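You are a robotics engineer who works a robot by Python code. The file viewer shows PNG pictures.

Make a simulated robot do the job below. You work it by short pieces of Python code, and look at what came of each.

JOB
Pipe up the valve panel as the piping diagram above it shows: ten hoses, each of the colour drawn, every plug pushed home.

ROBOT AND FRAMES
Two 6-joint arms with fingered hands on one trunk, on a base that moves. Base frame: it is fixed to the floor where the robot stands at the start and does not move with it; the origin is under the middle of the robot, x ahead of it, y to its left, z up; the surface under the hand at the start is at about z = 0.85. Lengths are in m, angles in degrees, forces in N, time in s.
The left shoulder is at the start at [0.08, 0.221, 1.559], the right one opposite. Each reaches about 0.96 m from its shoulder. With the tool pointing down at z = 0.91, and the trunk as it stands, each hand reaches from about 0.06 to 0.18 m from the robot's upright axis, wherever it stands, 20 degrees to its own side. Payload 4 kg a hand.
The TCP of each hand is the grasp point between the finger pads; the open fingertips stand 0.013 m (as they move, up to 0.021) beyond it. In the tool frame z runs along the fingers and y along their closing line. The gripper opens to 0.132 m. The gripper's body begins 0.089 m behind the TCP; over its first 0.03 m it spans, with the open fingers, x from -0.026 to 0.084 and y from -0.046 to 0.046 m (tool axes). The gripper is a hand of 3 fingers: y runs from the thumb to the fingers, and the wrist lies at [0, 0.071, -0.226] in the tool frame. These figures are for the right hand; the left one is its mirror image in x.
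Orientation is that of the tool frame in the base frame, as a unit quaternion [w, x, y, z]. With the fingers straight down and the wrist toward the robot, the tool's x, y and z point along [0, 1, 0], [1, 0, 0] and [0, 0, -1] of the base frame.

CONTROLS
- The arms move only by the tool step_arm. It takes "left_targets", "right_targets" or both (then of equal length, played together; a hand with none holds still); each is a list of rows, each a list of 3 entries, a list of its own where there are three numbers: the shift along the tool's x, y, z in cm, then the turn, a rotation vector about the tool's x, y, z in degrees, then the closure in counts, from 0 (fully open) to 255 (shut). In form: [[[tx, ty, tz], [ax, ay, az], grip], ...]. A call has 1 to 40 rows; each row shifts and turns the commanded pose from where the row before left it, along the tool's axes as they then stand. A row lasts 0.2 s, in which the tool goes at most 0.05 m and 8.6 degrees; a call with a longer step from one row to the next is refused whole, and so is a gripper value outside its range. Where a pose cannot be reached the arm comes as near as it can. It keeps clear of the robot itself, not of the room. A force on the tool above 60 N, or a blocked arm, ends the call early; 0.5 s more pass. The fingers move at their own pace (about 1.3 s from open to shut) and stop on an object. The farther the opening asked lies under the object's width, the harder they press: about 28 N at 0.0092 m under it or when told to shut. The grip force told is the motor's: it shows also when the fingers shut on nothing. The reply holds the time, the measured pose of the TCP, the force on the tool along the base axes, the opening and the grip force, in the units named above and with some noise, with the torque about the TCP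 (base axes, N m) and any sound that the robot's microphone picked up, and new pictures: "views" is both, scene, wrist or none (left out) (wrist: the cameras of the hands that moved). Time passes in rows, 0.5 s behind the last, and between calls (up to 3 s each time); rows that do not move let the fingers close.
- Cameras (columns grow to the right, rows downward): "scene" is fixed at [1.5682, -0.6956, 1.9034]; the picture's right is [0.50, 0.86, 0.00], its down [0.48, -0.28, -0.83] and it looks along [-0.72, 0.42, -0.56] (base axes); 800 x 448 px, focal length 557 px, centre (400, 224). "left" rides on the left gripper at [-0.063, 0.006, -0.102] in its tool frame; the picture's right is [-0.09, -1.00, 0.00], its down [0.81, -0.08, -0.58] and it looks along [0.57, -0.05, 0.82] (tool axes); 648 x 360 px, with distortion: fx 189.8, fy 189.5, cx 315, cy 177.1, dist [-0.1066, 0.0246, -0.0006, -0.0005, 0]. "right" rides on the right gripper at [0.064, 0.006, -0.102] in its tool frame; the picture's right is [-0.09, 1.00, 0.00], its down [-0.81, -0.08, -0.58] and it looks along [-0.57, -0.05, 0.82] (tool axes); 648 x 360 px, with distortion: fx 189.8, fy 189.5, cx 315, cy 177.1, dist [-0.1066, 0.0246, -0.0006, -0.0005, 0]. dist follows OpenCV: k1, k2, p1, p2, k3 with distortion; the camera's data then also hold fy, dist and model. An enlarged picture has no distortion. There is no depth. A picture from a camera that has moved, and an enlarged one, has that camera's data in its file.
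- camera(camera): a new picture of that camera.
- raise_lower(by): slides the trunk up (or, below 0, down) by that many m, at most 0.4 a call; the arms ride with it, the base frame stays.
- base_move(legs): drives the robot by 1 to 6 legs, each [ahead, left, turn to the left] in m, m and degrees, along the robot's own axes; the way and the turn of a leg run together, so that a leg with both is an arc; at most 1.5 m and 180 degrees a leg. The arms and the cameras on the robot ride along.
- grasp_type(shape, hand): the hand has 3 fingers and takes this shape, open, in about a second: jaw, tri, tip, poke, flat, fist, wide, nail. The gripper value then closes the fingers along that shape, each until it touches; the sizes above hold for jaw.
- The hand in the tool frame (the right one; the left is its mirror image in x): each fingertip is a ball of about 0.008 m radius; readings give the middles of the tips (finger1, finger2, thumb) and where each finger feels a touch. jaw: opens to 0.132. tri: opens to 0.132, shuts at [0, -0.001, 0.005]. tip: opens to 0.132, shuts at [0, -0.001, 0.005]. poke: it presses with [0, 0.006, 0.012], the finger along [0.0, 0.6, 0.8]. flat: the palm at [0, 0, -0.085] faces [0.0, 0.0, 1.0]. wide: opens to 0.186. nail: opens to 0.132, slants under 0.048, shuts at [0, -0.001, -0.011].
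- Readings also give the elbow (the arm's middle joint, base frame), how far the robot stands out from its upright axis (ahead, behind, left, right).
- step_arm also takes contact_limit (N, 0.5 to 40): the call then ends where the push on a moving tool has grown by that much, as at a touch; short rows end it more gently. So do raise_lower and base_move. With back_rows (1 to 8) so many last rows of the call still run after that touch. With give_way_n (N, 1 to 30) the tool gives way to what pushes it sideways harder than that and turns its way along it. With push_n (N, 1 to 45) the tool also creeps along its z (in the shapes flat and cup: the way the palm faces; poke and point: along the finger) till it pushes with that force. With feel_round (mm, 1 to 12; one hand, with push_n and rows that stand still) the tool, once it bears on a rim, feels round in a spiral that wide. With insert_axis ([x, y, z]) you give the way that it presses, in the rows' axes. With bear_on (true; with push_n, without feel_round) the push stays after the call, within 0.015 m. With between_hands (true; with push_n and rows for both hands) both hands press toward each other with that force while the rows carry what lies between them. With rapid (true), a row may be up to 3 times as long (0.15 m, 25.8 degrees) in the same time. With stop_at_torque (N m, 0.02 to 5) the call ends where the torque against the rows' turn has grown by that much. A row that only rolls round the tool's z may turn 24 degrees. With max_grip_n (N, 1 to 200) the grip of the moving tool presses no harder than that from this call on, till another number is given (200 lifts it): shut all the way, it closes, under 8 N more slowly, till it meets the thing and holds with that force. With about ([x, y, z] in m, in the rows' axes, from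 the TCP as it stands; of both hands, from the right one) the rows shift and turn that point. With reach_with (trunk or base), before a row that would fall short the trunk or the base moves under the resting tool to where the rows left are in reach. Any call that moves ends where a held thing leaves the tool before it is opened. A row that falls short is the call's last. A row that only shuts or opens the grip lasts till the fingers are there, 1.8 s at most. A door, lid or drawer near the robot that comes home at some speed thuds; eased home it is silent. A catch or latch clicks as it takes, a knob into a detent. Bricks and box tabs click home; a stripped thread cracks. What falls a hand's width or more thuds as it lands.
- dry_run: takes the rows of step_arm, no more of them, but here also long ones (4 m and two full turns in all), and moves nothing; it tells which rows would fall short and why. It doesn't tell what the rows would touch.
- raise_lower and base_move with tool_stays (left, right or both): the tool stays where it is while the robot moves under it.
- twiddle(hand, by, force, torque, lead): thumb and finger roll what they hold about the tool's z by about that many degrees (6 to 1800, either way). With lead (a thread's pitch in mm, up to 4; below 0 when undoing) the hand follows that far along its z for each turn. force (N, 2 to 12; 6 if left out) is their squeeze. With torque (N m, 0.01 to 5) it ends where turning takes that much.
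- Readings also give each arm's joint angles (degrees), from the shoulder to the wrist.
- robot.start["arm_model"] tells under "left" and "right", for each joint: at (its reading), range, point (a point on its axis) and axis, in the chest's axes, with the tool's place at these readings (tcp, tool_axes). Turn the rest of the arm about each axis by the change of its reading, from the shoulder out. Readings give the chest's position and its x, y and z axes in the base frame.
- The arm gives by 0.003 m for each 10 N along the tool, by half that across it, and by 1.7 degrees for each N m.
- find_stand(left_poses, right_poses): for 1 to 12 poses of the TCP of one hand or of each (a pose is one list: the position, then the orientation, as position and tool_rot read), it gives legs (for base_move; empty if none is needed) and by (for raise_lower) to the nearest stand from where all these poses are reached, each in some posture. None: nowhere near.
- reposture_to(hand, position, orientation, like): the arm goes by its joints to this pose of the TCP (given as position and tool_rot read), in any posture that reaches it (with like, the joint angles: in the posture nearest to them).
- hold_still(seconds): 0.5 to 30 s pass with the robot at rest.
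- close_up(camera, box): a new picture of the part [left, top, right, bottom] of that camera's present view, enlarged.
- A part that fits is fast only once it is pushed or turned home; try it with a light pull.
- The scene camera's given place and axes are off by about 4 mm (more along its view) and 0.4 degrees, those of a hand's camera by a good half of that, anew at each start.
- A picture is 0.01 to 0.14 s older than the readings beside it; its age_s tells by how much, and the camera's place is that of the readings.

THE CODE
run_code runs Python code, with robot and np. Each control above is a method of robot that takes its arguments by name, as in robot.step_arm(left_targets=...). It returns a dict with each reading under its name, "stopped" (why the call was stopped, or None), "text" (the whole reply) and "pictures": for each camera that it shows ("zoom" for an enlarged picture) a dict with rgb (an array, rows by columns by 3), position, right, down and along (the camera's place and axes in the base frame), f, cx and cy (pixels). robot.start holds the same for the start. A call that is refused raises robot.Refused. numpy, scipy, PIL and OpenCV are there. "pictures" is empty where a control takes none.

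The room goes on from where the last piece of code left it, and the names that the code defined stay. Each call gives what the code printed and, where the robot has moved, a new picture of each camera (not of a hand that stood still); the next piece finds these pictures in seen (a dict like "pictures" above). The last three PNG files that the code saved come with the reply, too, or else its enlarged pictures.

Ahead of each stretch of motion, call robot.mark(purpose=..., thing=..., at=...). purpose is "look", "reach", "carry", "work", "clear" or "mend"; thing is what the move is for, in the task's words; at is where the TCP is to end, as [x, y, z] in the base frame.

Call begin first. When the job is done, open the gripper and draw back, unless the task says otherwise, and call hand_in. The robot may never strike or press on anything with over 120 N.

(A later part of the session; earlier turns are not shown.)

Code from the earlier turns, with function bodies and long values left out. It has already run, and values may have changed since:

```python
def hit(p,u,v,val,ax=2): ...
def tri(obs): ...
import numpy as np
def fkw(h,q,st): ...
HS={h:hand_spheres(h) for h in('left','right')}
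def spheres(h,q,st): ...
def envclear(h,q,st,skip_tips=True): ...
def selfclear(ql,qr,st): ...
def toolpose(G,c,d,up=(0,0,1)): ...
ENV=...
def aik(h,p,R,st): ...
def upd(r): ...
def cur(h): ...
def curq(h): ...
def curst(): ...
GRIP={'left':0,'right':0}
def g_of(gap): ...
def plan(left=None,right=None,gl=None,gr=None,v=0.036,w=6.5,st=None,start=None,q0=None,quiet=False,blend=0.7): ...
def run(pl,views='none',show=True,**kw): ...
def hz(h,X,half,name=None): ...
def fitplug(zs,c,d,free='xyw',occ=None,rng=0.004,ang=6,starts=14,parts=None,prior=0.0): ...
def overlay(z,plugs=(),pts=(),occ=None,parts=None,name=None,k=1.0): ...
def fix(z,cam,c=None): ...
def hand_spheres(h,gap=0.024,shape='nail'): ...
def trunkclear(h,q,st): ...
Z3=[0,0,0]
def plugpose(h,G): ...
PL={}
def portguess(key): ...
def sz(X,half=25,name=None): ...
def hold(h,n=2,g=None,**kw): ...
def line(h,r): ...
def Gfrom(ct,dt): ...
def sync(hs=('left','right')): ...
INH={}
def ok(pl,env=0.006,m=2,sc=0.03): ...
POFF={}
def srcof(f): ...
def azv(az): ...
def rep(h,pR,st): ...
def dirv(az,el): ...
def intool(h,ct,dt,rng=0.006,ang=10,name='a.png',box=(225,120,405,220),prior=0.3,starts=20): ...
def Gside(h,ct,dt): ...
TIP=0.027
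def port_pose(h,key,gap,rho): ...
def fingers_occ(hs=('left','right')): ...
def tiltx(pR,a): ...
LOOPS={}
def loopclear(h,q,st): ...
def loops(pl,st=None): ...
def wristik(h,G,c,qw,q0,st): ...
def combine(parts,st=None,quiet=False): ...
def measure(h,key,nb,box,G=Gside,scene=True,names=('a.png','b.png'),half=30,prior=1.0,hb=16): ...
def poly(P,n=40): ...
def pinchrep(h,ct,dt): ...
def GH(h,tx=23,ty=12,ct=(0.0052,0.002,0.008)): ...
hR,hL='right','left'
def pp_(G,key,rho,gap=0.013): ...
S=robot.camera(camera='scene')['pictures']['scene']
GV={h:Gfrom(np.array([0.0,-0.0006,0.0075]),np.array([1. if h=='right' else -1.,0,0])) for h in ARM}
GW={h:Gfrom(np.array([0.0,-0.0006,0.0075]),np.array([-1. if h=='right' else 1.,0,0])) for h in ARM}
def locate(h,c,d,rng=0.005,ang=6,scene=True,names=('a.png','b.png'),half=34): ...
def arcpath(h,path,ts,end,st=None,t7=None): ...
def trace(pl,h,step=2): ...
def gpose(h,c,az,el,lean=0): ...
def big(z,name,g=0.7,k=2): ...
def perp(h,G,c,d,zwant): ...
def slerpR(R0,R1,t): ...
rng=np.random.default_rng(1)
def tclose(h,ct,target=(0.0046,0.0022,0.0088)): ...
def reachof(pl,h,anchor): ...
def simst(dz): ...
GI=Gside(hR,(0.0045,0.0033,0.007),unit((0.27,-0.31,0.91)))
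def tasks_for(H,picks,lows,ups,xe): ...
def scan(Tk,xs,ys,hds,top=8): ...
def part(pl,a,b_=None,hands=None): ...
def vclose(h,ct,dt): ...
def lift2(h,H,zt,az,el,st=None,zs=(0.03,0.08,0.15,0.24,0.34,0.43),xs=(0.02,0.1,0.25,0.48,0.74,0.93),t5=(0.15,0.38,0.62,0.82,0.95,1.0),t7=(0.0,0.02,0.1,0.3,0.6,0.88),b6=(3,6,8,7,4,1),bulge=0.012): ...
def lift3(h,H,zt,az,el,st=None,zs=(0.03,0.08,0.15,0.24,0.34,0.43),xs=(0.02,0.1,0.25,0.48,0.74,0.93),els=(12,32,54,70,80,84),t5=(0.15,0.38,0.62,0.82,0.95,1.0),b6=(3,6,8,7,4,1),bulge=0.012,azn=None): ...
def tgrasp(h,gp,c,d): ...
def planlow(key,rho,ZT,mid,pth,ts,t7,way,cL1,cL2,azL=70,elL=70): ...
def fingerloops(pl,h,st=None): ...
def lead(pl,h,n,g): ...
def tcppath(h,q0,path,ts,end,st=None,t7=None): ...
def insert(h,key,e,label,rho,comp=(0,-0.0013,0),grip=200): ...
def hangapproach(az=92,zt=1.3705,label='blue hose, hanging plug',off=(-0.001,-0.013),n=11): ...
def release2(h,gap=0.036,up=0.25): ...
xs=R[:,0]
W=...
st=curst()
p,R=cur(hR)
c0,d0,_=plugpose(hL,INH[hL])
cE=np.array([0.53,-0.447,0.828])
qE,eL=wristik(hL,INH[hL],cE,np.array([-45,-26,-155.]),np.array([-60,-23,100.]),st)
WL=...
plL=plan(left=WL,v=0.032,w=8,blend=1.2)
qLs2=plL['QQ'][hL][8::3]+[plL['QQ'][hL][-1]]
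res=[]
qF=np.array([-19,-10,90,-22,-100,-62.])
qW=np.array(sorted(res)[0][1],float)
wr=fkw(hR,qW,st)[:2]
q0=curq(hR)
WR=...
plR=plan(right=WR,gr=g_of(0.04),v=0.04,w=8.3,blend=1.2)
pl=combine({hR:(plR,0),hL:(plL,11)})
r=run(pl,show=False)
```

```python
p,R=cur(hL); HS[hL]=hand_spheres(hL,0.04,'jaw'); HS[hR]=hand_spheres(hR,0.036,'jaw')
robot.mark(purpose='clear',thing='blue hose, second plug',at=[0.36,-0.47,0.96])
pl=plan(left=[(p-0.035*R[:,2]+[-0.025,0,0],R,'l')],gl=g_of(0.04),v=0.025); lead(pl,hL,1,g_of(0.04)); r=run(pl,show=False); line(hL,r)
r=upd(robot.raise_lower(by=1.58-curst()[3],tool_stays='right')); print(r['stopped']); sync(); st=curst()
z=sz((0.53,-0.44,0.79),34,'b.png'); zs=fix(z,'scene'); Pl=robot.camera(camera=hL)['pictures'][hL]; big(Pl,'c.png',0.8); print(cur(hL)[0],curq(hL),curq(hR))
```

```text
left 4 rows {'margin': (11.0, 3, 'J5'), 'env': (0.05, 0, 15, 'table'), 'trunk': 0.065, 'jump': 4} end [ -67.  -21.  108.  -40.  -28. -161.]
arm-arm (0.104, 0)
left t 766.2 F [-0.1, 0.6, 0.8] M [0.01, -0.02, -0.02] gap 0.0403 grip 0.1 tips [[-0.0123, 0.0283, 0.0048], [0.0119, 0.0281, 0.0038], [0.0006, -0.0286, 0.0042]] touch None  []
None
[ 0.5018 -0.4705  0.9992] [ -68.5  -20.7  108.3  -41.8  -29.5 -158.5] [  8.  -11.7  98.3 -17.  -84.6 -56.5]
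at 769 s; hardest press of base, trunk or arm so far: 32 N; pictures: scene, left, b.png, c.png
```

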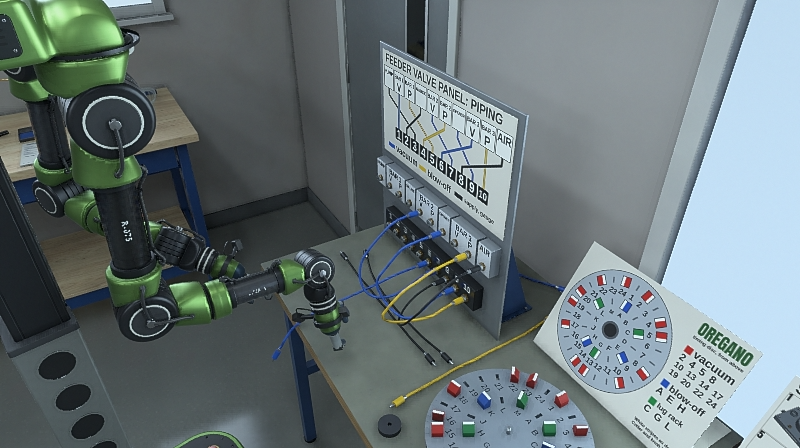

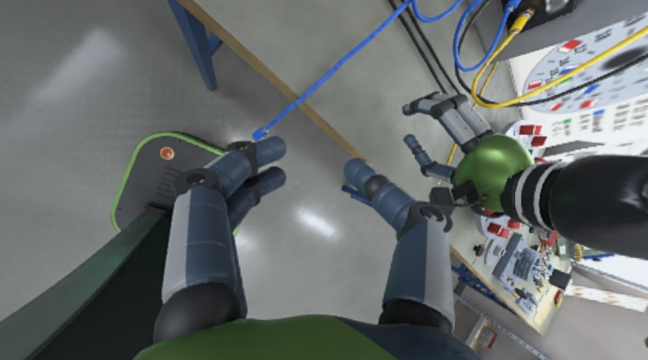

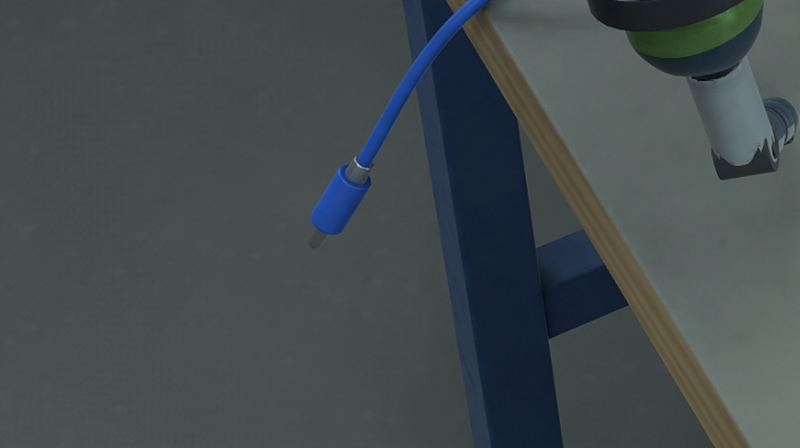

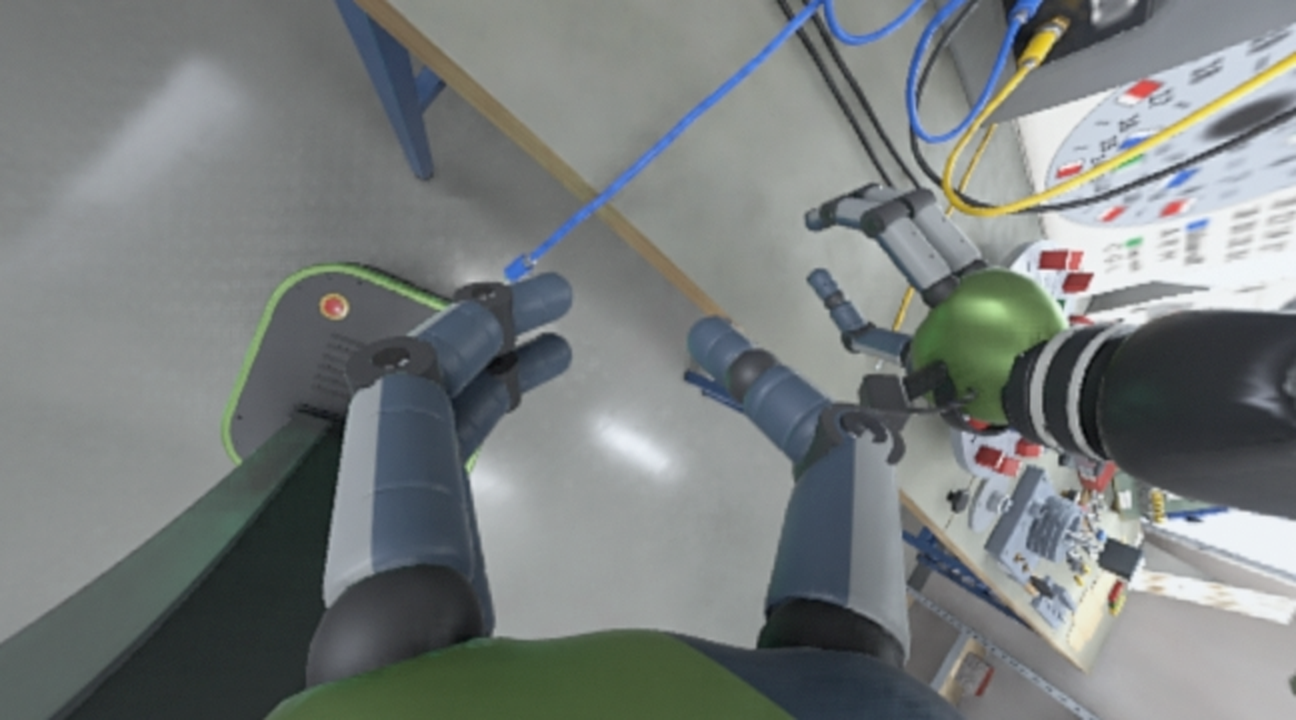

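```python
Plf=fix(Pl,hL); g,e_=tri([(Plf,259,134),(zs,341,201)]); print(g,e_)
zl=fix(hz(hL,g,24),hL); zs2=fix(sz(g,14),'scene')
cH,dH,s_=fitplug([zl,zs2],g,dirv(268,-58),'xyzwp',occ=fingers_occ((hL,)),rng=0.005,ang=12,starts=30); print(cH,dH,s_); overlay(zs2,[(cH,dH)],name='c.png')
assert s_>0.35
LOOPS['L5']=poly([(0.533,-0.005,0.934),(0.53,-0.06,0.93),(0.52,-0.17,0.89),(0.51,-0.28,0.865),(cH[0],-0.385,0.853),cH-0.05*dH,cH,cH+0.027*dH],90)
gp=toolpose(GH(hR),cH,dH,(0.1,-1,0.6)); pre=(gp[0]+0.036*gp[1][:,0]-0.022*gp[1][:,2],gp[1]); print(rep(hR,gp,st),rep(hR,pre,st))
p,R=cur(hL); qWL=np.array([-25,-22,112,-35,-45,-150.]); wl=fkw(hL,qWL,st)[:2]; print(wl[0],rep(hL,wl,st))
plL=plan(left=[(*wl,'j')],v=0.035,w=7)
plR=plan(right=tcppath(hR,curq(hR),[(0.60,-0.39,0.905),(0.545,-0.465,0.86)],(0.35,0.75),pre),gr=g_of(0.034),v=0.03,w=6,blend=1.2); loops(plR)
for dl in(2,4,6): pl=combine({hL:(plL,0),hR:(plR,dl)})
```

```text
[ 0.4845 -0.4497  0.7644] [0.00027897131640009415, 0.0002789713163999811]
[ 0.4852 -0.4495  0.766 ] [-0.095  -0.5315 -0.8417] 0.6931966913318317
[-20, 1, 60, -14, -79, -58] m35/J4 env 0.017 table tr 0.07 [-22, -7, 74, -13, -85, -58] m29/J4 env 0.057 table tr 0.05
[ 0.2315 -0.4171  0.9811] [-25, -22, 112, -35, -45, -150] m21/J5 env 0.134 table tr 0.07
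left 11 rows {'margin': (11.0, 0, 'J5'), 'env': (0.133, 7, 0, 'table'), 'trunk': 0.066, 'jump': 5} end [ -25.  -22.  112.  -35.  -45. -150.]
arm-arm (0.092, 0)
right 11 rows {'margin': (29.1, 8, 'J4'), 'env': (0.042, 3, 14, 'table'), 'trunk': 0.017, 'jump': 8} end [-22.  -7.  74. -13. -85. -58.]
arm-arm (-0.053, 9)
right loops (0.022, 'L5', 0, 71) row 10 [105, 101, 95, 86, 76, 63, 53, 40, 28, 23, 22]
13 rows, arm-arm (0.092, 0)
15 rows, arm-arm (0.092, 0)
17 rows, arm-arm (0.092, 0)
at 769 s; hardest press of base, trunk or arm so far: 32 N; pictures: c.png
```

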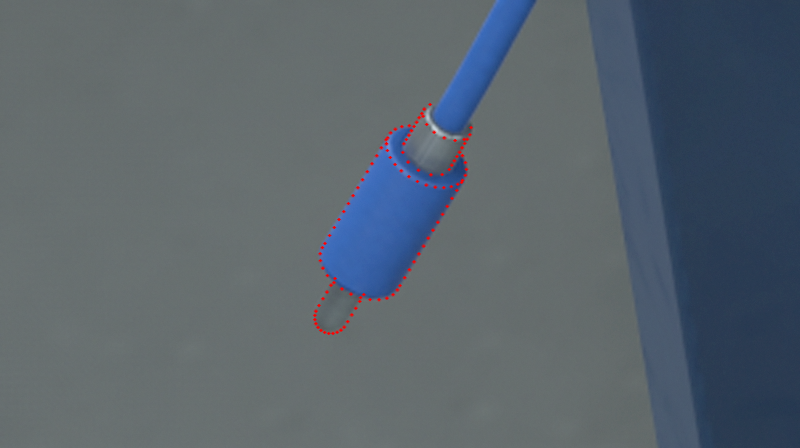

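```python
pl=combine({hL:(plL,0),hR:(plR,2)}); ok(pl)
robot.mark(purpose='reach',thing='blue hose, second plug hanging over the front edge',at=gp[0].tolist())
r=run(pl,show=False); line(hR,r); sync()
A1,A2=locate(hR,cH,dH,rng=0.005,ang=6,names=('c.png','b.png')); assert np.linalg.norm(A2[0]-cH)<0.006
cH,dH=A2; gp=toolpose(GH(hR),cH,dH,(0.1,-1,0.6)); ctR,dtR=tgrasp(hR,gp,cH,dH); key='U7'; POFF[key]=np.zeros(3); st=curst(); LOOPS.pop('L5')
for rho in(-60,-45,-30,-15,0): 
    a=aik(hR,*port_pose(hR,key,-0.014,rho),st); print(rho,rep(hR,port_pose(hR,key,-0.014,rho),st),loopclear(hR,a[0],st) if a else '')
```

```text
13 rows, arm-arm (0.092, 0)
right t 772.5 F [0.3, -0.1, -0.3] M [0.01, -0.01, 0.03] gap 0.0345 grip 0.1 tips [[0.0117, 0.0248, 0.0047], [-0.0119, 0.0251, 0.0047], [0.0002, -0.025, 0.0048]] touch None  []
hand  [ 0.4852 -0.45    0.7642] [-0.098 -0.544 -0.833] 0.69
joint [ 0.4851 -0.4499  0.7642] [-0.096 -0.546 -0.833] 0.47
right 6 rows {'margin': (30.5, 0, 'J4'), 'env': (0.014, 5, 21, 'table'), 'trunk': 0.049, 'jump': 4} end [-20.   2.  59. -14. -79. -59.]
arm-arm (0.156, 0)
right t 774.1 F [0.4, 0.7, -0.8] M [0.03, -0.01, 0.02] gap 0.0303 grip 0.0 tips [[0.0124, 0.0224, 0.0048], [-0.012, 0.0226, 0.0048], [0.0002, -0.024, 0.0038]] touch None  []
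right in tool [5.4 3.2 6.7] dir [ 0.384 -0.191  0.903] score 0.7
off by 2.4
right t 775.6 F [-0.8, -0.9, 0.4] M [-0.03, 0.01, -0.01] gap 0.0078 grip 7.5 tips [[0.0119, 0.0118, 0.0051], [-0.0125, 0.0057, 0.0057], [0.0001, -0.0156, 0.004]] touch [[0.0093, 0.0057, 0.0051], None, [0.0037, -0.0078, 0.0055]]  []
right in tool [ 5.2 -1.3  7.3] dir [ 0.388 -0.198  0.9  ] score 0.67
f1 axial -2.0 radial [ 7.5 12.7 -0.4] 14.8
f2 axial -9.7 radial [-14.    5.1   7.1] 16.5
th axial -2.1 radial [ -4.3 -14.7  -1.4] 15.4
-60 [21, 13, 63, 121, -50, 30] m42/J3 env 0.019 U7 tr 0.17 (0.007, 'L9', 12, 36)
-45 [19, 11, 69, 107, -46, 31] m57/J3 env 0.020 U7 tr 0.16 (0.014, 'L9', 11, 37)
-30 [17, 10, 74, 91, -41, 32] m71/J2 env 0.020 U7 tr 0.15 (0.022, 'L9', 11, 38)
-15 [15, 9, 77, 75, -38, 34] m69/J2 env 0.020 U7 tr 0.15 (0.018, 'L8', 16, 63)
0 [12, 9, 79, 57, -35, 38] m68/J2 env 0.019 U7 tr 0.14 (0.009, 'L8', 17, 62)
at 776 s; hardest press of base, trunk or arm so far: 32 N; pictures: scene, right, left, c.png, b.png, a.png
```

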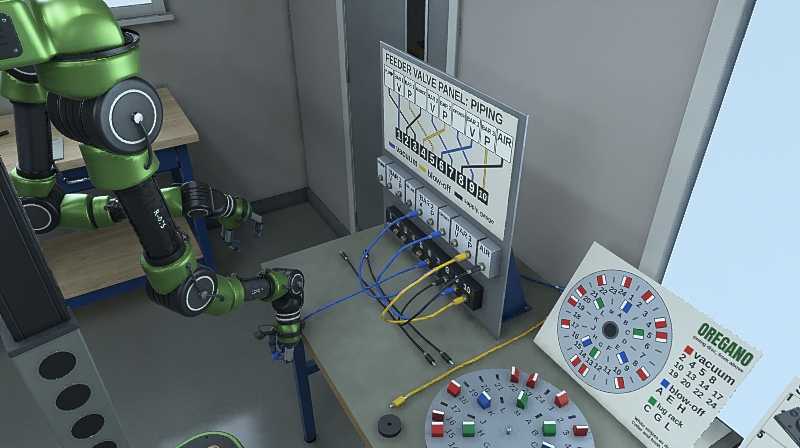

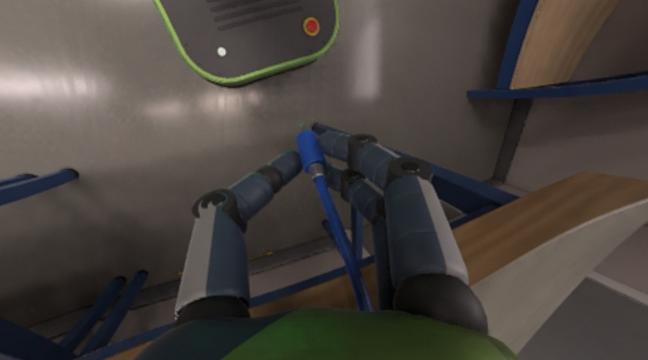

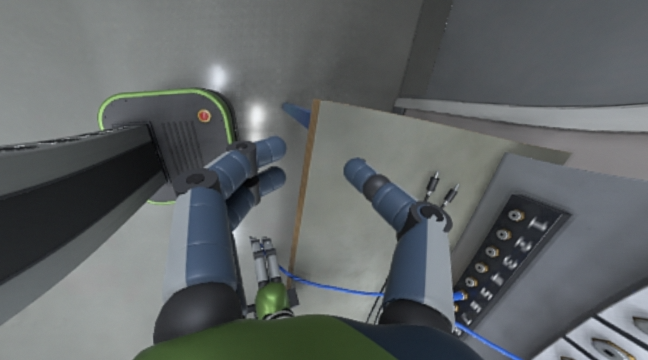

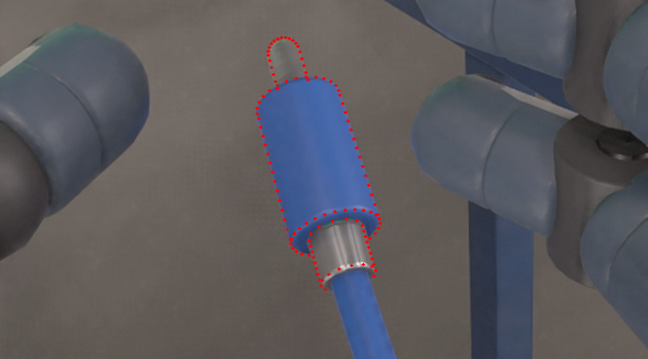

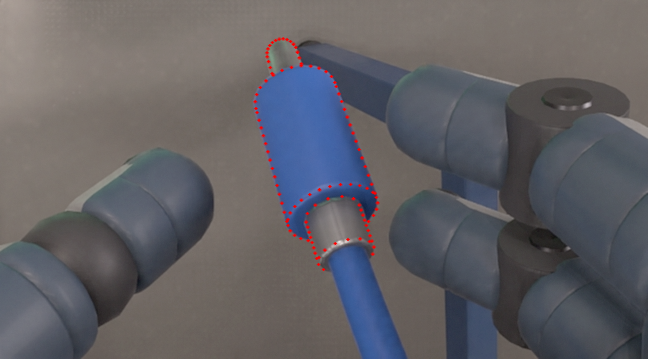

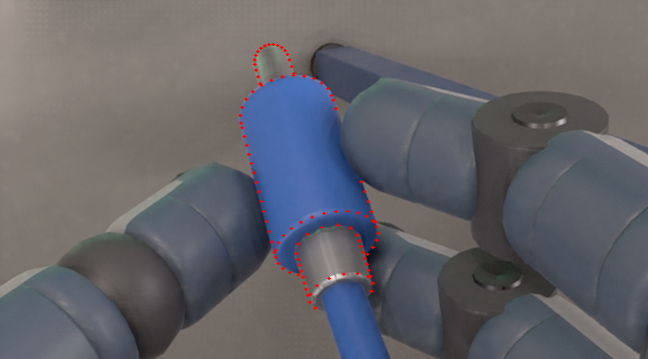

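```python
r=hold(hR,2,255,max_grip_n=16); line(hR,r); sync((hR,))
ctR,dtR,_=intool(hR,(0.005,0.001,0.0075),(0.32,-0.25,0.9),rng=0.004,ang=8,box=(245,115,385,193)); pinchrep(hR,ctR,dtR); INH[hR]=Gside(hR,ctR,dtR)
```

```text
right t 776.4 F [0.13, -0.46, 0.23] M [-0.02, 0.01, 0.01] gap 0.0061 grip 16.1 tips [[0.0125, 0.0121, 0.0058], [-0.0122, -0.0009, 0.0025], [-0.0004, -0.0113, 0.0018]] touch [[0.009, 0.0071, 0.0043], None, [0.0024, -0.0054, 0.0034]]  []
right in tool [4.9 1.  6.8] dir [ 0.299 -0.31   0.903] score 0.64
f1 axial -2.1 radial [ 8.3 10.4  0.9] 13.3
f2 axial -8.4 radial [-14.6  -4.5   3.3] 15.6
th axial -2.3 radial [ -4.6 -13.   -3. ] 14.1
at 776 s; hardest press of base, trunk or arm so far: 32 N; pictures: scene, a.png
```

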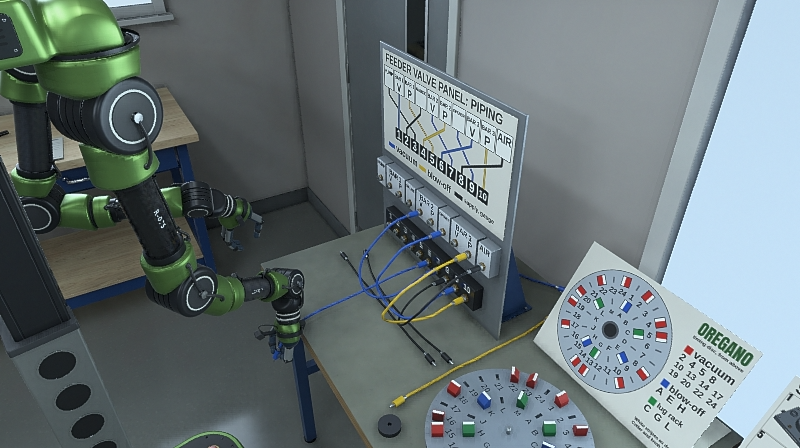

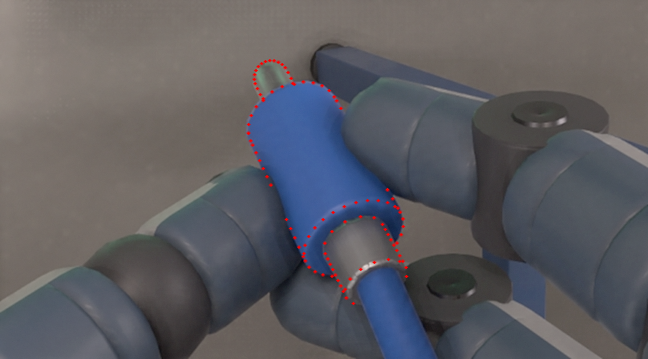

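```python
def tclose(h,ct,target=(0.0050,0.0022,0.0087)):
    sg=1 if h=='right' else -1; t=np.array([sg*target[0],target[1],target[2]]); mv=np.clip((np.array(ct)-t)*100,-0.4,0.4)
    GRIP[h]=255; r=upd(robot.step_arm(**{h+'_targets':[[mv.round(3).tolist(),Z3,g_of(0.02)],[Z3,Z3,255],[Z3,Z3,255],[Z3,Z3,255]]},max_grip_n=15.5)); line(h,r)
    c_,d_,_=intool(h,(sg*0.0042,0.0025,0.0075),(sg*0.28,-0.29,0.91),rng=0.003,ang=8,box=(245,115,385,193)); pinchrep(h,c_,d_)
    INH[h]=Gside(h,c_,d_); HS[h]=hand_spheres(h,0.008,'jaw'); sync((h,)); return c_,d_
rho=-32; st=curst(); tR=port_pose(hR,key,0.024,rho); cT=portguess(key)-[0,TIP+0.024,0]; anchor=portguess('L5')-[0,0.035,0]
pth=[(0.485,-0.447,0.835),(0.49,-0.405,0.925),(0.505,-0.33,1.01),(0.545,-0.25,1.08),(0.605,-0.175,1.115),(0.645,-0.105,1.098),cT]
W=arcpath(hR,pth,(0.05,0.17,0.36,0.6,0.82,0.96,1),tR)
pl=plan(right=W,v=0.034,w=8.2,blend=1.2); trace(pl,hR,4); loops(pl); reachof(pl,hR,anchor); print([int(1e3*trunkclear(hR,q,st)) for q in pl['QQ'][hR]])
```

```text
right 29 rows {'margin': (35.0, 0, 'J4'), 'env': (0.02, 0, 21, 'table'), 'trunk': 0.004, 'jump': 10} end [ 13.   2.  82.  94. -29.  30.]
arm-arm (0.159, 0)
0 [ 0.485 -0.448  0.774] d [-0.01 -0.44 -0.9 ] hose side [-0.03  0.99 -0.16] [-20, -1, 63, -13, -80, -59]
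4 [ 0.487 -0.428  0.875] d [-0.39 -0.15 -0.91] hose side [0.29 0.95 0.05] [-11, -19, 96, -2, -75, -50]
8 [ 0.495 -0.376  0.958] d [-0.67  0.17 -0.72] hose side [ 0.68  0.73 -0.04] [-1, -25, 107, 14, -68, -39]
12 [ 0.512 -0.316  1.023] d [-0.76  0.49 -0.44] hose side [ 0.85  0.41 -0.33] [5, -26, 110, 31, -61, -25]
16 [ 0.541 -0.259  1.072] d [-0.66  0.74 -0.15] hose side [ 0.72  0.1  -0.69] [8, -24, 109, 49, -52, -9]
20 [ 0.583 -0.202  1.103] d [-0.43  0.9   0.06] hose side [ 0.32 -0.12 -0.94] [10, -19, 105, 67, -44, 6]
24 [ 0.629 -0.133  1.105] d [-0.14  0.99  0.1 ] hose side [-0.2  -0.24 -0.95] [12, -10, 98, 84, -34, 21]
28 [ 0.651 -0.056  1.074] d [0. 1. 0.] hose side [-0.51 -0.3  -0.81] [13, 2, 82, 94, -29, 30]
28 [ 0.651 -0.056  1.074] d [0. 1. 0.] hose side [-0.51 -0.3  -0.81] [13, 2, 82, 94, -29, 30]
right loops (0.031, 'L8', 15, 61) row 28 [174, 188, 204, 216, 207, 195, 183, 171, 161, 152, 146, 142, 140, 132, 124, 119, 114, 109, 103, 98, 94, 90, 83, 73, 62, 52, 43, 35, 31]
from anchor [425, 419, 411, 401, 389, 377, 366, 354, 342, 331, 320, 311, 302, 293, 286, 279, 274, 268, 262, 257, 253, 250, 244, 236, 226, 215, 202, 190, 187]
[67, 49, 39, 38, 38, 36, 32, 27, 21, 17, 14, 11, 8, 6, 4, 4, 4, 5, 5, 5, 5, 7, 12, 20, 33, 51, 74, 97, 105]
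at 776 s; hardest press of base, trunk or arm so far: 32 N; pictures: none, as the robot has not moved
```

```python
ok(pl); t_=robot.dry_run(right_targets=pl['rows'][hR])['text']; print(t_[:60]); assert t_.startswith('every row')
robot.mark(purpose='carry',thing='blue hose plug to BAR 3 V',at=port_pose(hR,key,-0.014,rho)[0].tolist())
r=run(pl,show=False); line(hR,r); sync()
c_,d_,_=intool(hR,ctR,dtR,rng=0.003,ang=10,box=(245,115,385,193),name=None); INH[hR]=Gside(hR,c_,d_)
e,e2=measure(hR,key,[],(240,95,400,192))
z=sz((0.60,-0.12,1.02),52,'c.png')
```

```text
every row is in reach
right fingertips at the last pose, as 
right t 782.7 F [-0.2, 0.4, 0.4] M [-0.02, 0.02, -0.01] gap 0.0046 grip 15.7 tips [[0.0118, 0.0093, 0.0051], [-0.0125, -0.0016, 0.0008], [-0.0005, -0.0115, 0.0035]] touch [[0.0081, 0.007, 0.0049], None, [0.0027, -0.0065, 0.0041]]  []
right in tool [6.  0.1 5.8] dir [ 0.313 -0.257  0.914] score 0.77
[('U7', [-1.2, -1.4], np.float64(0.76))]
right panel shift mm [-1.  -0.8 -0.9] rot mrad [-0.  0.  0.] sd [1.1 6.7 4.4] rms 0.0
hand : in tool [6.1 0.1 6. ] [ 0.313 -0.257  0.914] 0.77 port [-1.  -0.8 -0.9] 0.78 hole-tip [-3.  24.7 -1.2] dir [ 3.  -0.8]
joint: in tool [ 5.5 -0.   7.1] [ 0.321 -0.26   0.911] 0.75 scene port 0.81 hole-tip [-2.8 23.8 -0.6] dir [ 3.1 -0.2]
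at 783 s; hardest press of base, trunk or arm so far: 32 N; pictures: scene, right, b.png, a.png, c.png
```

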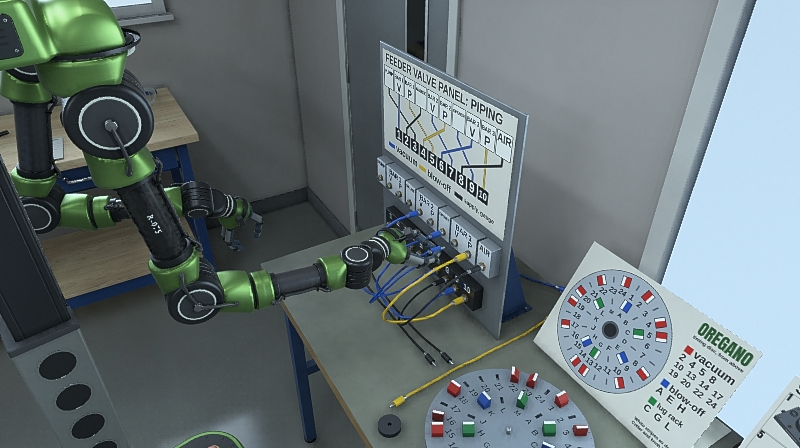

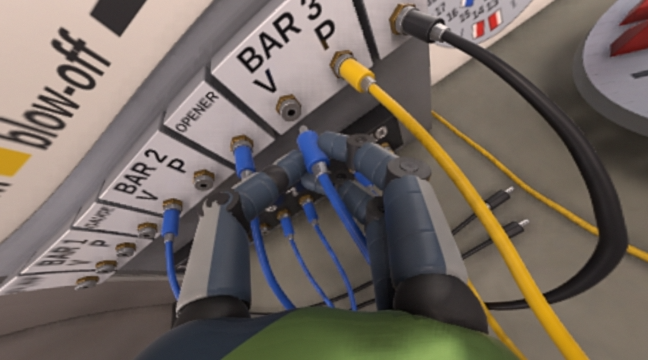

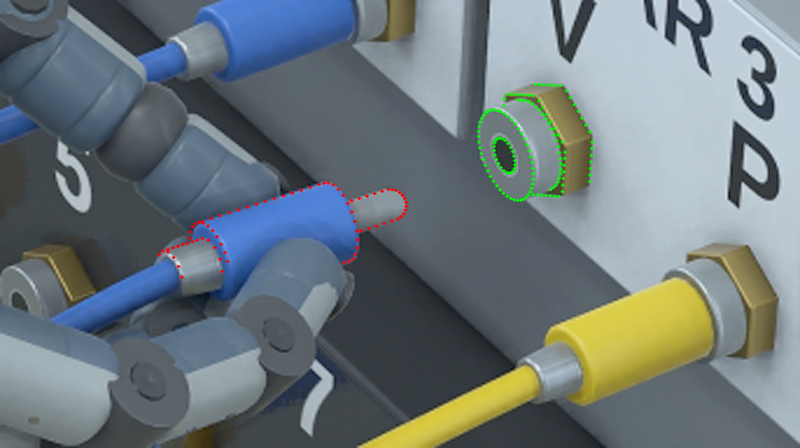

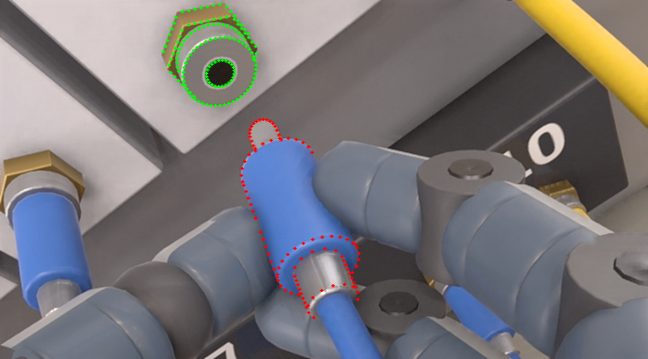

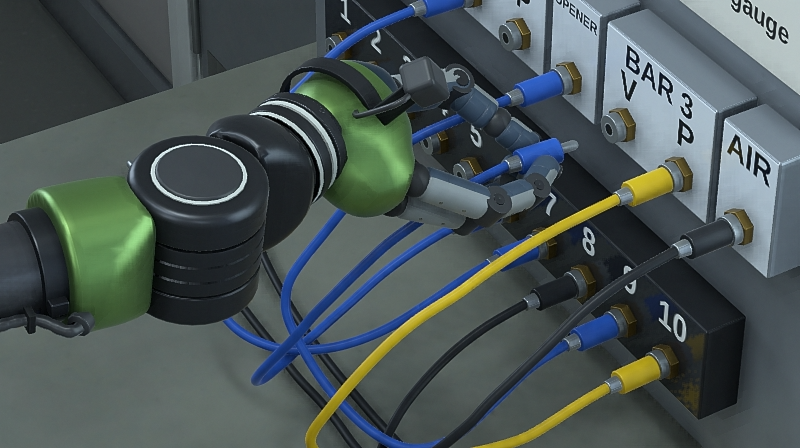

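```python
def align(h,key,rho,nb,gap=0.010):
    pl=plan(**{h:[(*port_pose(h,key,gap,rho),'l')]},v=0.008,w=2.0,quiet=True); ok(pl)
    r=run(pl,show=False); line(h,r); sync((h,)); return measure(h,key,nb,(240,95,400,192),names=('c.png','b.png'))
e,e2=align(hR,key,rho,[]); assert np.abs((e+e2)[[0,2]]/2).max()<0.003 and np.abs(e-e2).max()<0.0025
insert(hR,key,0.4*e+0.6*e2,'blue hose plug into BAR 3 V',rho,comp=(0,-0.003,0),grip=25)
```

```text
right t 783.9 F [-0.5, -0.4, -0.3] M [0.0, 0.02, 0.0] gap 0.0046 grip 15.9 tips [[0.0118, 0.0093, 0.0051], [-0.0125, -0.0016, 0.0008], [-0.0005, -0.0115, 0.0035]] touch [[0.0085, 0.0057, 0.0056], None, [0.0019, -0.0063, 0.0035]]  []
[('U7', [-2.3, -1.3], np.float64(0.71))]
right panel shift mm [-2.1 -0.9 -0.6] rot mrad [-0.  0.  0.] sd [1.4 6.4 4.7] rms 0.01
hand : in tool [6.1 0.  5.8] [ 0.313 -0.256  0.915] 0.73 port [-2.1 -0.9 -0.6] 0.77 hole-tip [-1.2 11.1 -1.1] dir [ 0.4 -0.4]
joint: in tool [ 5.6 -0.   7. ] [ 0.324 -0.259  0.91 ] 0.73 scene port 0.81 hole-tip [-1.  10.1 -0.5] dir [0.6 0.3]
right t 786.4 F [1.0, -0.1, 1.4] M [0.04, 0.0, 0.0] gap 0.006 grip 16.2 tips [[0.0114, 0.0116, 0.0063], [-0.0121, -0.0017, 0.0019], [-0.0002, -0.0097, 0.0021]] touch [[0.0093, 0.008, 0.005], None, [0.0016, -0.0051, 0.0023]] stopped in row 9 (right hand): the force on the tool changed by as muc []
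moved [ 0.6 17.6 -1.7] stem in about 7.2 rows 9
port [-1.   0.  -1.3] 0.79 | gap mm 9.5 tilt deg x,z [-3.8  2.1] mouth [0.1 0.1] score 0.78 in tool [5.6 1.7 5.6]
right t 788.9 F [0.2, -13.0, 2.2] M [0.06, 0.0, -0.12] gap 0.0066 grip 24.9 tips [[0.0118, 0.0141, 0.0063], [-0.0121, -0.0019, 0.0006], [-0.0003, -0.0073, -0.0003]] touch [[0.0092, 0.01, 0.0047], None, [-0.0003, -0.0017, 0.0011]]  ['heard: snap']
moved [-3.4 11.8 -0. ] ['heard: snap']
at 789 s; hardest press of base, trunk or arm so far: 32 N; pictures: scene, right, c.png, a.png, b.png
```

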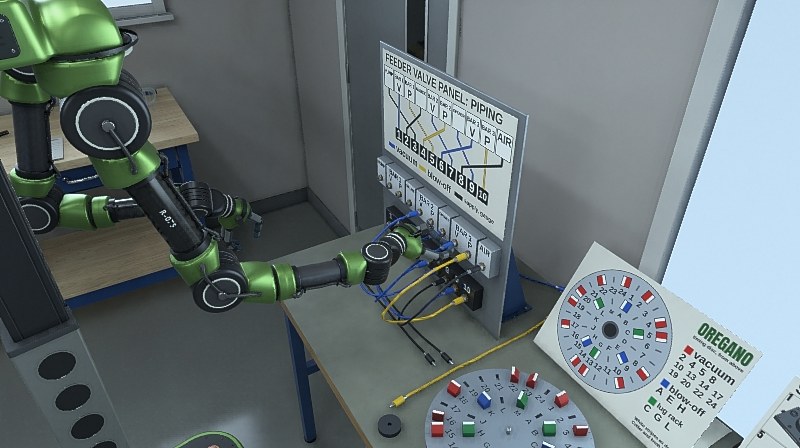

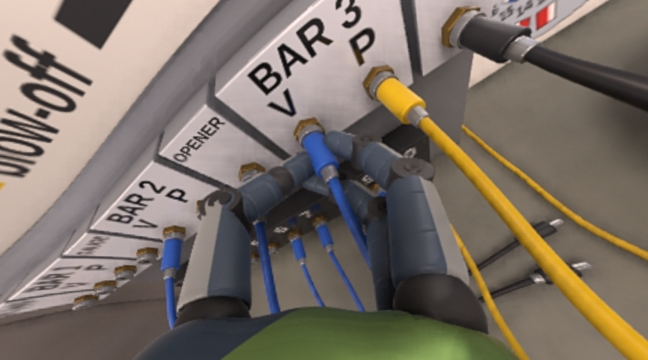

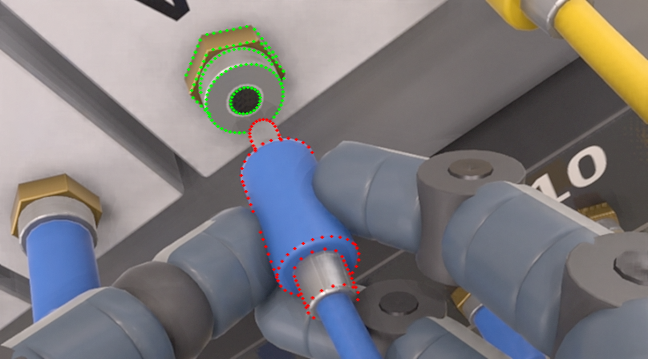

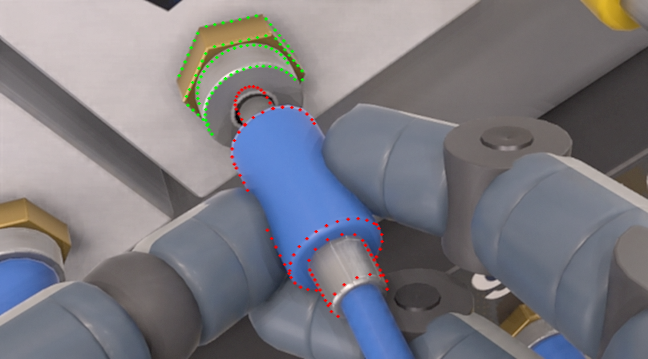

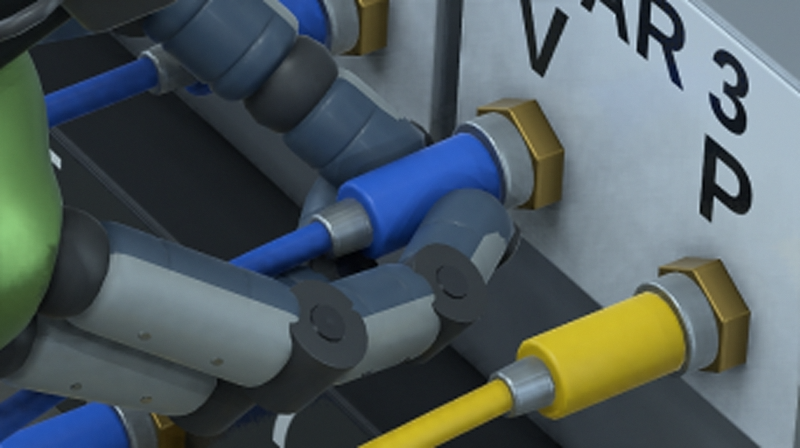

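```python
robot.mark(purpose='clear',thing='blue hose plug in BAR 3 V',at=[0.67,-0.2,1.13])
release2(hR,0.034,up=0.2); st=curst()
g=hit(S,399,402,0.8575,2); zs=fix(sz(g,16),'scene'); fy=fitplug([zs],g,azv(268),'xyw',rng=0.008,ang=15,starts=40); print(fy); overlay(zs,[fy[:2]],name='a.png'); PL['y2a']=fy[:2]
HS[hR]=hand_spheres(hR,0.02,'jaw')
gpy=toolpose(GW[hR],*PL['y2a']); print('pick',rep(hR,gpy,st),rep(hR,toolpose(GV[hR],*PL['y2a']),st))
INHs=INH[hR]; INH[hR]=GW[hR]
for x in(0.72,0.77,0.81):
    for az in(255,270):
        print(x,az,[rep(hR,gpose(hR,(x,-0.42,0.85),az,-10,ln)[:2],st) for ln in(-25,25,45)])
INH[hR]=INHs
z=sz((0.83,-0.02,0.86),75,'b.png')
```

```text
right t 790.0 F [-0.1, 0.3, -0.9] M [0.04, 0.01, -0.01] gap 0.0351 grip 0.0 tips [[0.0119, 0.0245, 0.0051], [-0.0115, 0.0252, 0.0045], [-0.0003, -0.0266, 0.0036]] touch None  []
(array([ 0.8512, -0.2793,  0.8575]), array([ 0.1431, -0.9897,  0.    ]), np.float64(0.7667828601316348))
pick [43, 22, 47, 30, -97, 46] m18/J4 env -0.001 wheel tr 0.24 [27, 7, 69, -41, -63, -100] m51/J4 env -0.002 wheel tr 0.14
0.72 255 ['[58, -9, 75, 55, -103, 45] m12/J4 env 0.028 table tr 0.04', '[14, -20, 95, 14, -63, 95] m45/J1 env 0.019 table tr -0.00', '[-3, -14, 86, -10, -66, 123] m48/J5 env 0.009 table tr 0.03']
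0.72 270 ['[55, -3, 69, 49, -111, 38] m4/J4 env 0.020 table tr 0.08', '[17, -21, 96, 17, -67, 77] m44/J1 env 0.028 table tr -0.01', '[-4, -18, 89, -8, -63, 108] m47/J1 env 0.024 table tr 0.03']
0.77 255 ['[64, -3, 69, 52, -107, 41] m7/J4 env 0.028 table tr 0.08', '[26, -19, 94, 16, -66, 83] m47/J1 env 0.019 table tr -0.01', '[8, -15, 86, -9, -64, 112] m51/J4 env 0.009 table tr 0.02']
0.77 270 ['[60, 3, 62, 45, -114, 34] m0/J4 env 0.019 table tr 0.12', '[29, -20, 95, 18, -71, 65] m43/J4 env 0.028 table tr -0.02', '[9, -19, 90, -6, -61, 95] m46/J1 env 0.024 table tr 0.01']
0.81 255 ['[68, 2, 63, 50, -109, 38] m5/J4 env 0.028 table tr 0.11', '[35, -17, 93, 18, -69, 74] m45/J4 env 0.019 table tr -0.01', '[17, -15, 86, -7, -63, 102] m51/J1 env 0.009 table tr 0.01']
0.81 270 ['[64, 9, 55, 42, -115, 30] m0/J4 env 0.019 table tr 0.16', '[38, -18, 93, 19, -75, 57] m40/J4 env 0.028 table tr -0.01', '[19, -19, 90, -4, -60, 84] m47/J1 env 0.024 table tr -0.01']
at 790 s; hardest press of base, trunk or arm so far: 32 N; pictures: scene, right, a.png, b.png
```

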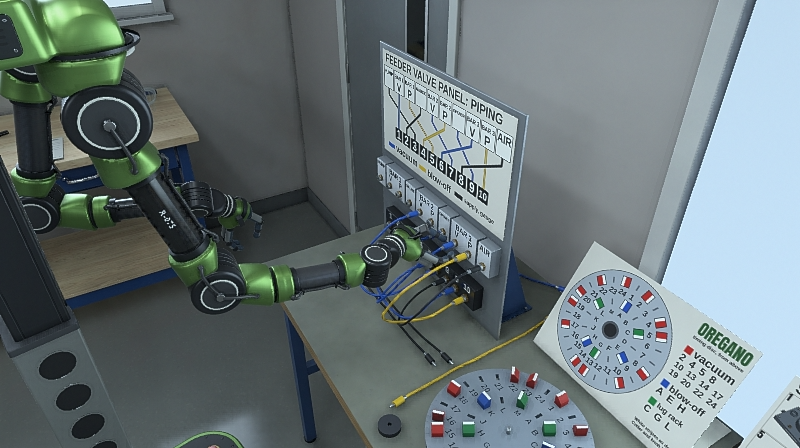

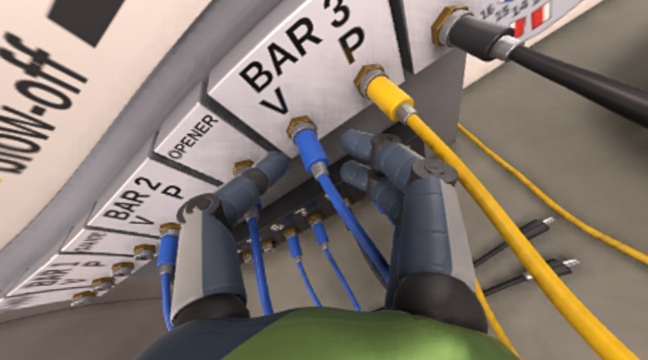

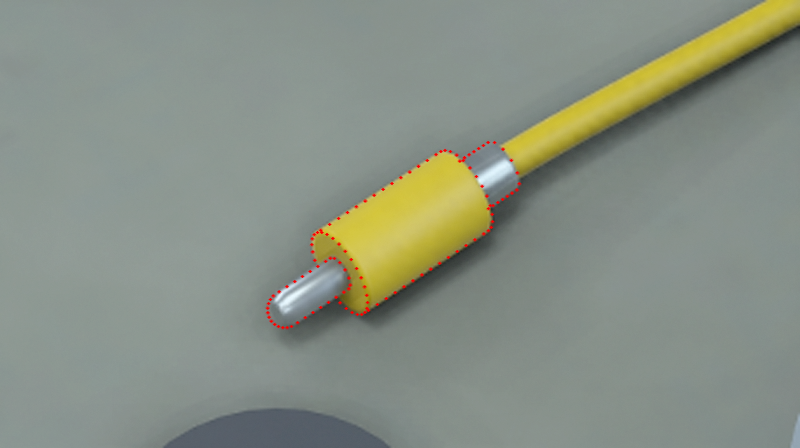

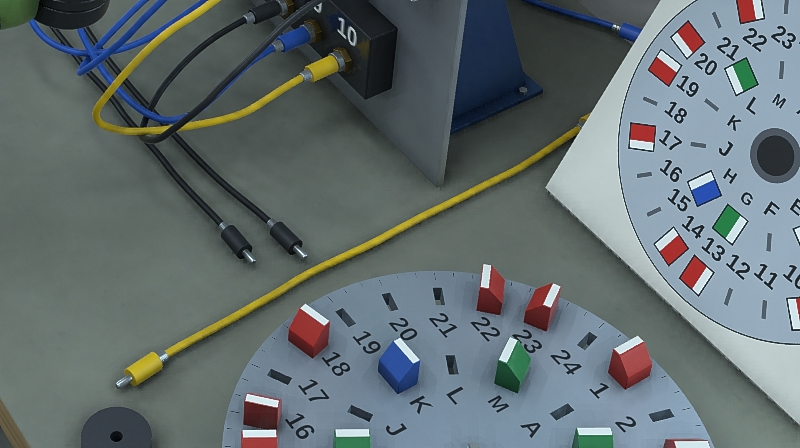

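```python
zs=fix(z,'scene')
for zz in(0.87,0.89):
    P_=np.array([hit(zs,u,v,zz,2)[:2] for u,v in((222,440),(240,378),(290,318),(360,282),(440,270),(520,282),(600,318),(680,390))])
    A_=np.c_[2*P_,np.ones(len(P_))]; s_=np.linalg.lstsq(A_,(P_**2).sum(1),rcond=None)[0]; print(zz,s_[:2].round(3),np.sqrt(s_[2]+s_[:2]@s_[:2]).round(3))
print(ENV['wheel'],[k for k in ENV])
C_,r_=spheres(hR,aik(hR,*gpy,st)[0],st); low=C_[:,2]-r_<0.93; print(np.round(np.c_[C_[low],r_[low]],3)[np.argsort(-C_[low][:,0])[:5]])
GD0=Gfrom(np.array([0,-0.0003,0.0045]),np.array([1.,0,0]))
for zt in(1.58,1.54,1.50):
    s=(*st[:3],zt)
    for x in(0.66,0.71,0.76):
        print(zt,x,[rep(hL,perp(hL,GD0,(x,-0.42,0.846),dirv(262,-12),zw),s) for zw in((0.25,0,-1),(0.6,0,-1))])
```

```text
0.87 [ 1.049 -0.125] 0.177
0.89 [ 1.059 -0.136] 0.174
[0.885, 1.2, -0.27, 0.06, 0.85, 0.89] ['table', 'panel', 'blocks', 'manif', 'card', 'wheel', 'U0', 'L0', 'U1', 'L1', 'U2', 'L2', 'U3', 'L3', 'U4', 'L4', 'U5', 'L5', 'U6', 'L6', 'U7', 'L7', 'U8', 'L8', 'U9', 'L9', 'wall', 'brAf', 'brA0', 'brA1', 'brA2', 'brA3', 'brA4', 'brA5', 'brA6', 'brA7', 'brA8', 'brA9', 'brA10', 'brA11', 'brA12', 'brA13', 'brA14', 'brA15', 'brA16', 'brA17', 'brA18', 'brA19', 'brBf', 'brB0', 'brB1', 'brB2', 'brB3', 'brB4', 'brB5', 'brB6', 'brB7', 'brB8', 'brB9', 'brB10', 'brB11', 'brB12', 'brB13', 'brB14', 'brB15', 'brB16', 'brB17', 'brB18', 'brB19', 'bench', 'leg1', 'apron']
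[[ 0.887 -0.286  0.913  0.012]
 [ 0.885 -0.286  0.931  0.012]
 [ 0.884 -0.262  0.913  0.012]
 [ 0.883 -0.287  0.899  0.01 ]
 [ 0.882 -0.263  0.931  0.012]]
1.58 0.66 ['[-54, 17, 46, 66, -40, 74] m44/J2 env 0.014 table tr 0.09', '[-47, 21, 31, 94, -53, 44] m29/J2 env 0.007 table tr 0.12']
1.58 0.71 ['[-59, 27, 30, 75, -34, 67] m28/J2 env 0.014 table tr 0.11', 'none']
1.58 0.76 ['none', 'none']
1.54 0.66 ['[-54, 13, 60, 57, -45, 87] m52/J0 env 0.014 table tr 0.08', '[-47, 13, 52, 85, -53, 59] m49/J2 env 0.007 table tr 0.09']
1.54 0.71 ['[-59, 20, 50, 59, -39, 86] m47/J2 env 0.014 table tr 0.09', '[-52, 20, 41, 90, -48, 55] m38/J2 env 0.007 table tr 0.11']
1.54 0.76 ['[-62, 30, 32, 67, -33, 78] m30/J2 env 0.014 table tr 0.11', 'none']
1.5 0.66 ['[-54, 10, 71, 51, -49, 96] m52/J0 env 0.014 table tr 0.07', '[-47, 9, 64, 78, -54, 70] m59/J0 env 0.007 table tr 0.08']
1.5 0.71 ['[-59, 17, 62, 51, -44, 97] m48/J0 env 0.014 table tr 0.08', '[-52, 15, 56, 81, -49, 69] m54/J2 env 0.007 table tr 0.09']
1.5 0.76 ['[-62, 25, 50, 53, -39, 95] m44/J0 env 0.014 table tr 0.10', '[-57, 23, 45, 86, -45, 64] m42/J2 env 0.007 table tr 0.11']
at 790 s; hardest press of base, trunk or arm so far: 32 N; pictures: none, as the robot has not moved
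```

```python
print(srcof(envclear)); pk=hit(zs,116,435,0.862,2); print('puck',pk)
del ENV['wheel']
for i,(x0,hy) in enumerate(((0.879,0.06),(0.889,0.10),(0.91,0.135),(0.942,0.16),(0.98,0.178))): ENV['wheel%d'%i]=[x0,1.24,-0.13-hy,-0.13+hy,0.85,0.91]
ENV['puck']=[pk[0]-0.02,pk[0]+0.02,pk[1]-0.02,pk[1]+0.02,0.85,0.864]
print(rep(hR,gpy,st))
GDv=Gfrom(np.array([0,-0.0003,0.0045]),np.array([-1.,0,0]))
for x in(0.68,0.73,0.77): print(x,[rep(hL,perp(hL,GDv,(x,-0.42,0.846),dirv(262,-12),zw),st) for zw in((0.0,0,-1),(0.3,0,-1))])
LOOPS['L5']=poly([(0.533,-0.005,0.934),(0.53,-0.06,0.93),(0.52,-0.15,0.91),(0.535,-0.21,0.915),(0.58,-0.2,0.97),(0.63,-0.13,1.04),(0.651,-0.04,1.074),(0.651,-0.005,1.074)],70)
p,R=cur(hR); xs=R[:,0]; preR=tiltx((gpy[0]+[0,0,0.024],gpy[1]),0); HS[hR]=hand_spheres(hR,0.034,'jaw')
w2=(p+[0.025,-0.11,0.06],R,'l'); q2=aik(hR,w2[0],R,st)[0]
W=[(p+0.03*xs+[0,-0.025,0.004],R,'l'),w2]+tcppath(hR,q2,[(0.73,-0.2,1.10),(0.795,-0.255,1.03),(0.84,-0.278,0.94)],(0.25,0.55,0.87),preR)
plR=plan(right=W,gr=g_of(0.021),v=0.04,w=8.2,blend=1.2); loops(plR); print([int(1e3*trunkclear(hR,q,st)) for q in plR['QQ'][hR]]); print([r_[2] for r_ in plR['rows'][hR]])
```

```text
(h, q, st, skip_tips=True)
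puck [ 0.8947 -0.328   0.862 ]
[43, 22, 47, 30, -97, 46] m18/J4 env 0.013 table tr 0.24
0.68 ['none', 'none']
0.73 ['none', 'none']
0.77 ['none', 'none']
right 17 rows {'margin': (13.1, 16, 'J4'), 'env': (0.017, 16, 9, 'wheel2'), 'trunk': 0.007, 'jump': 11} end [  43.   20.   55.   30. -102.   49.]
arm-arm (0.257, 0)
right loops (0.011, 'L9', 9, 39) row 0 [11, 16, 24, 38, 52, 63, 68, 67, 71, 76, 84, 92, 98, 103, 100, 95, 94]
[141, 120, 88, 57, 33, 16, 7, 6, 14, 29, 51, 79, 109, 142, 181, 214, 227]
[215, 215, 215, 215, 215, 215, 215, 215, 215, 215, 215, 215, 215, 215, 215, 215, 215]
at 790 s; hardest press of base, trunk or arm so far: 32 N; pictures: none, as the robot has not moved
```

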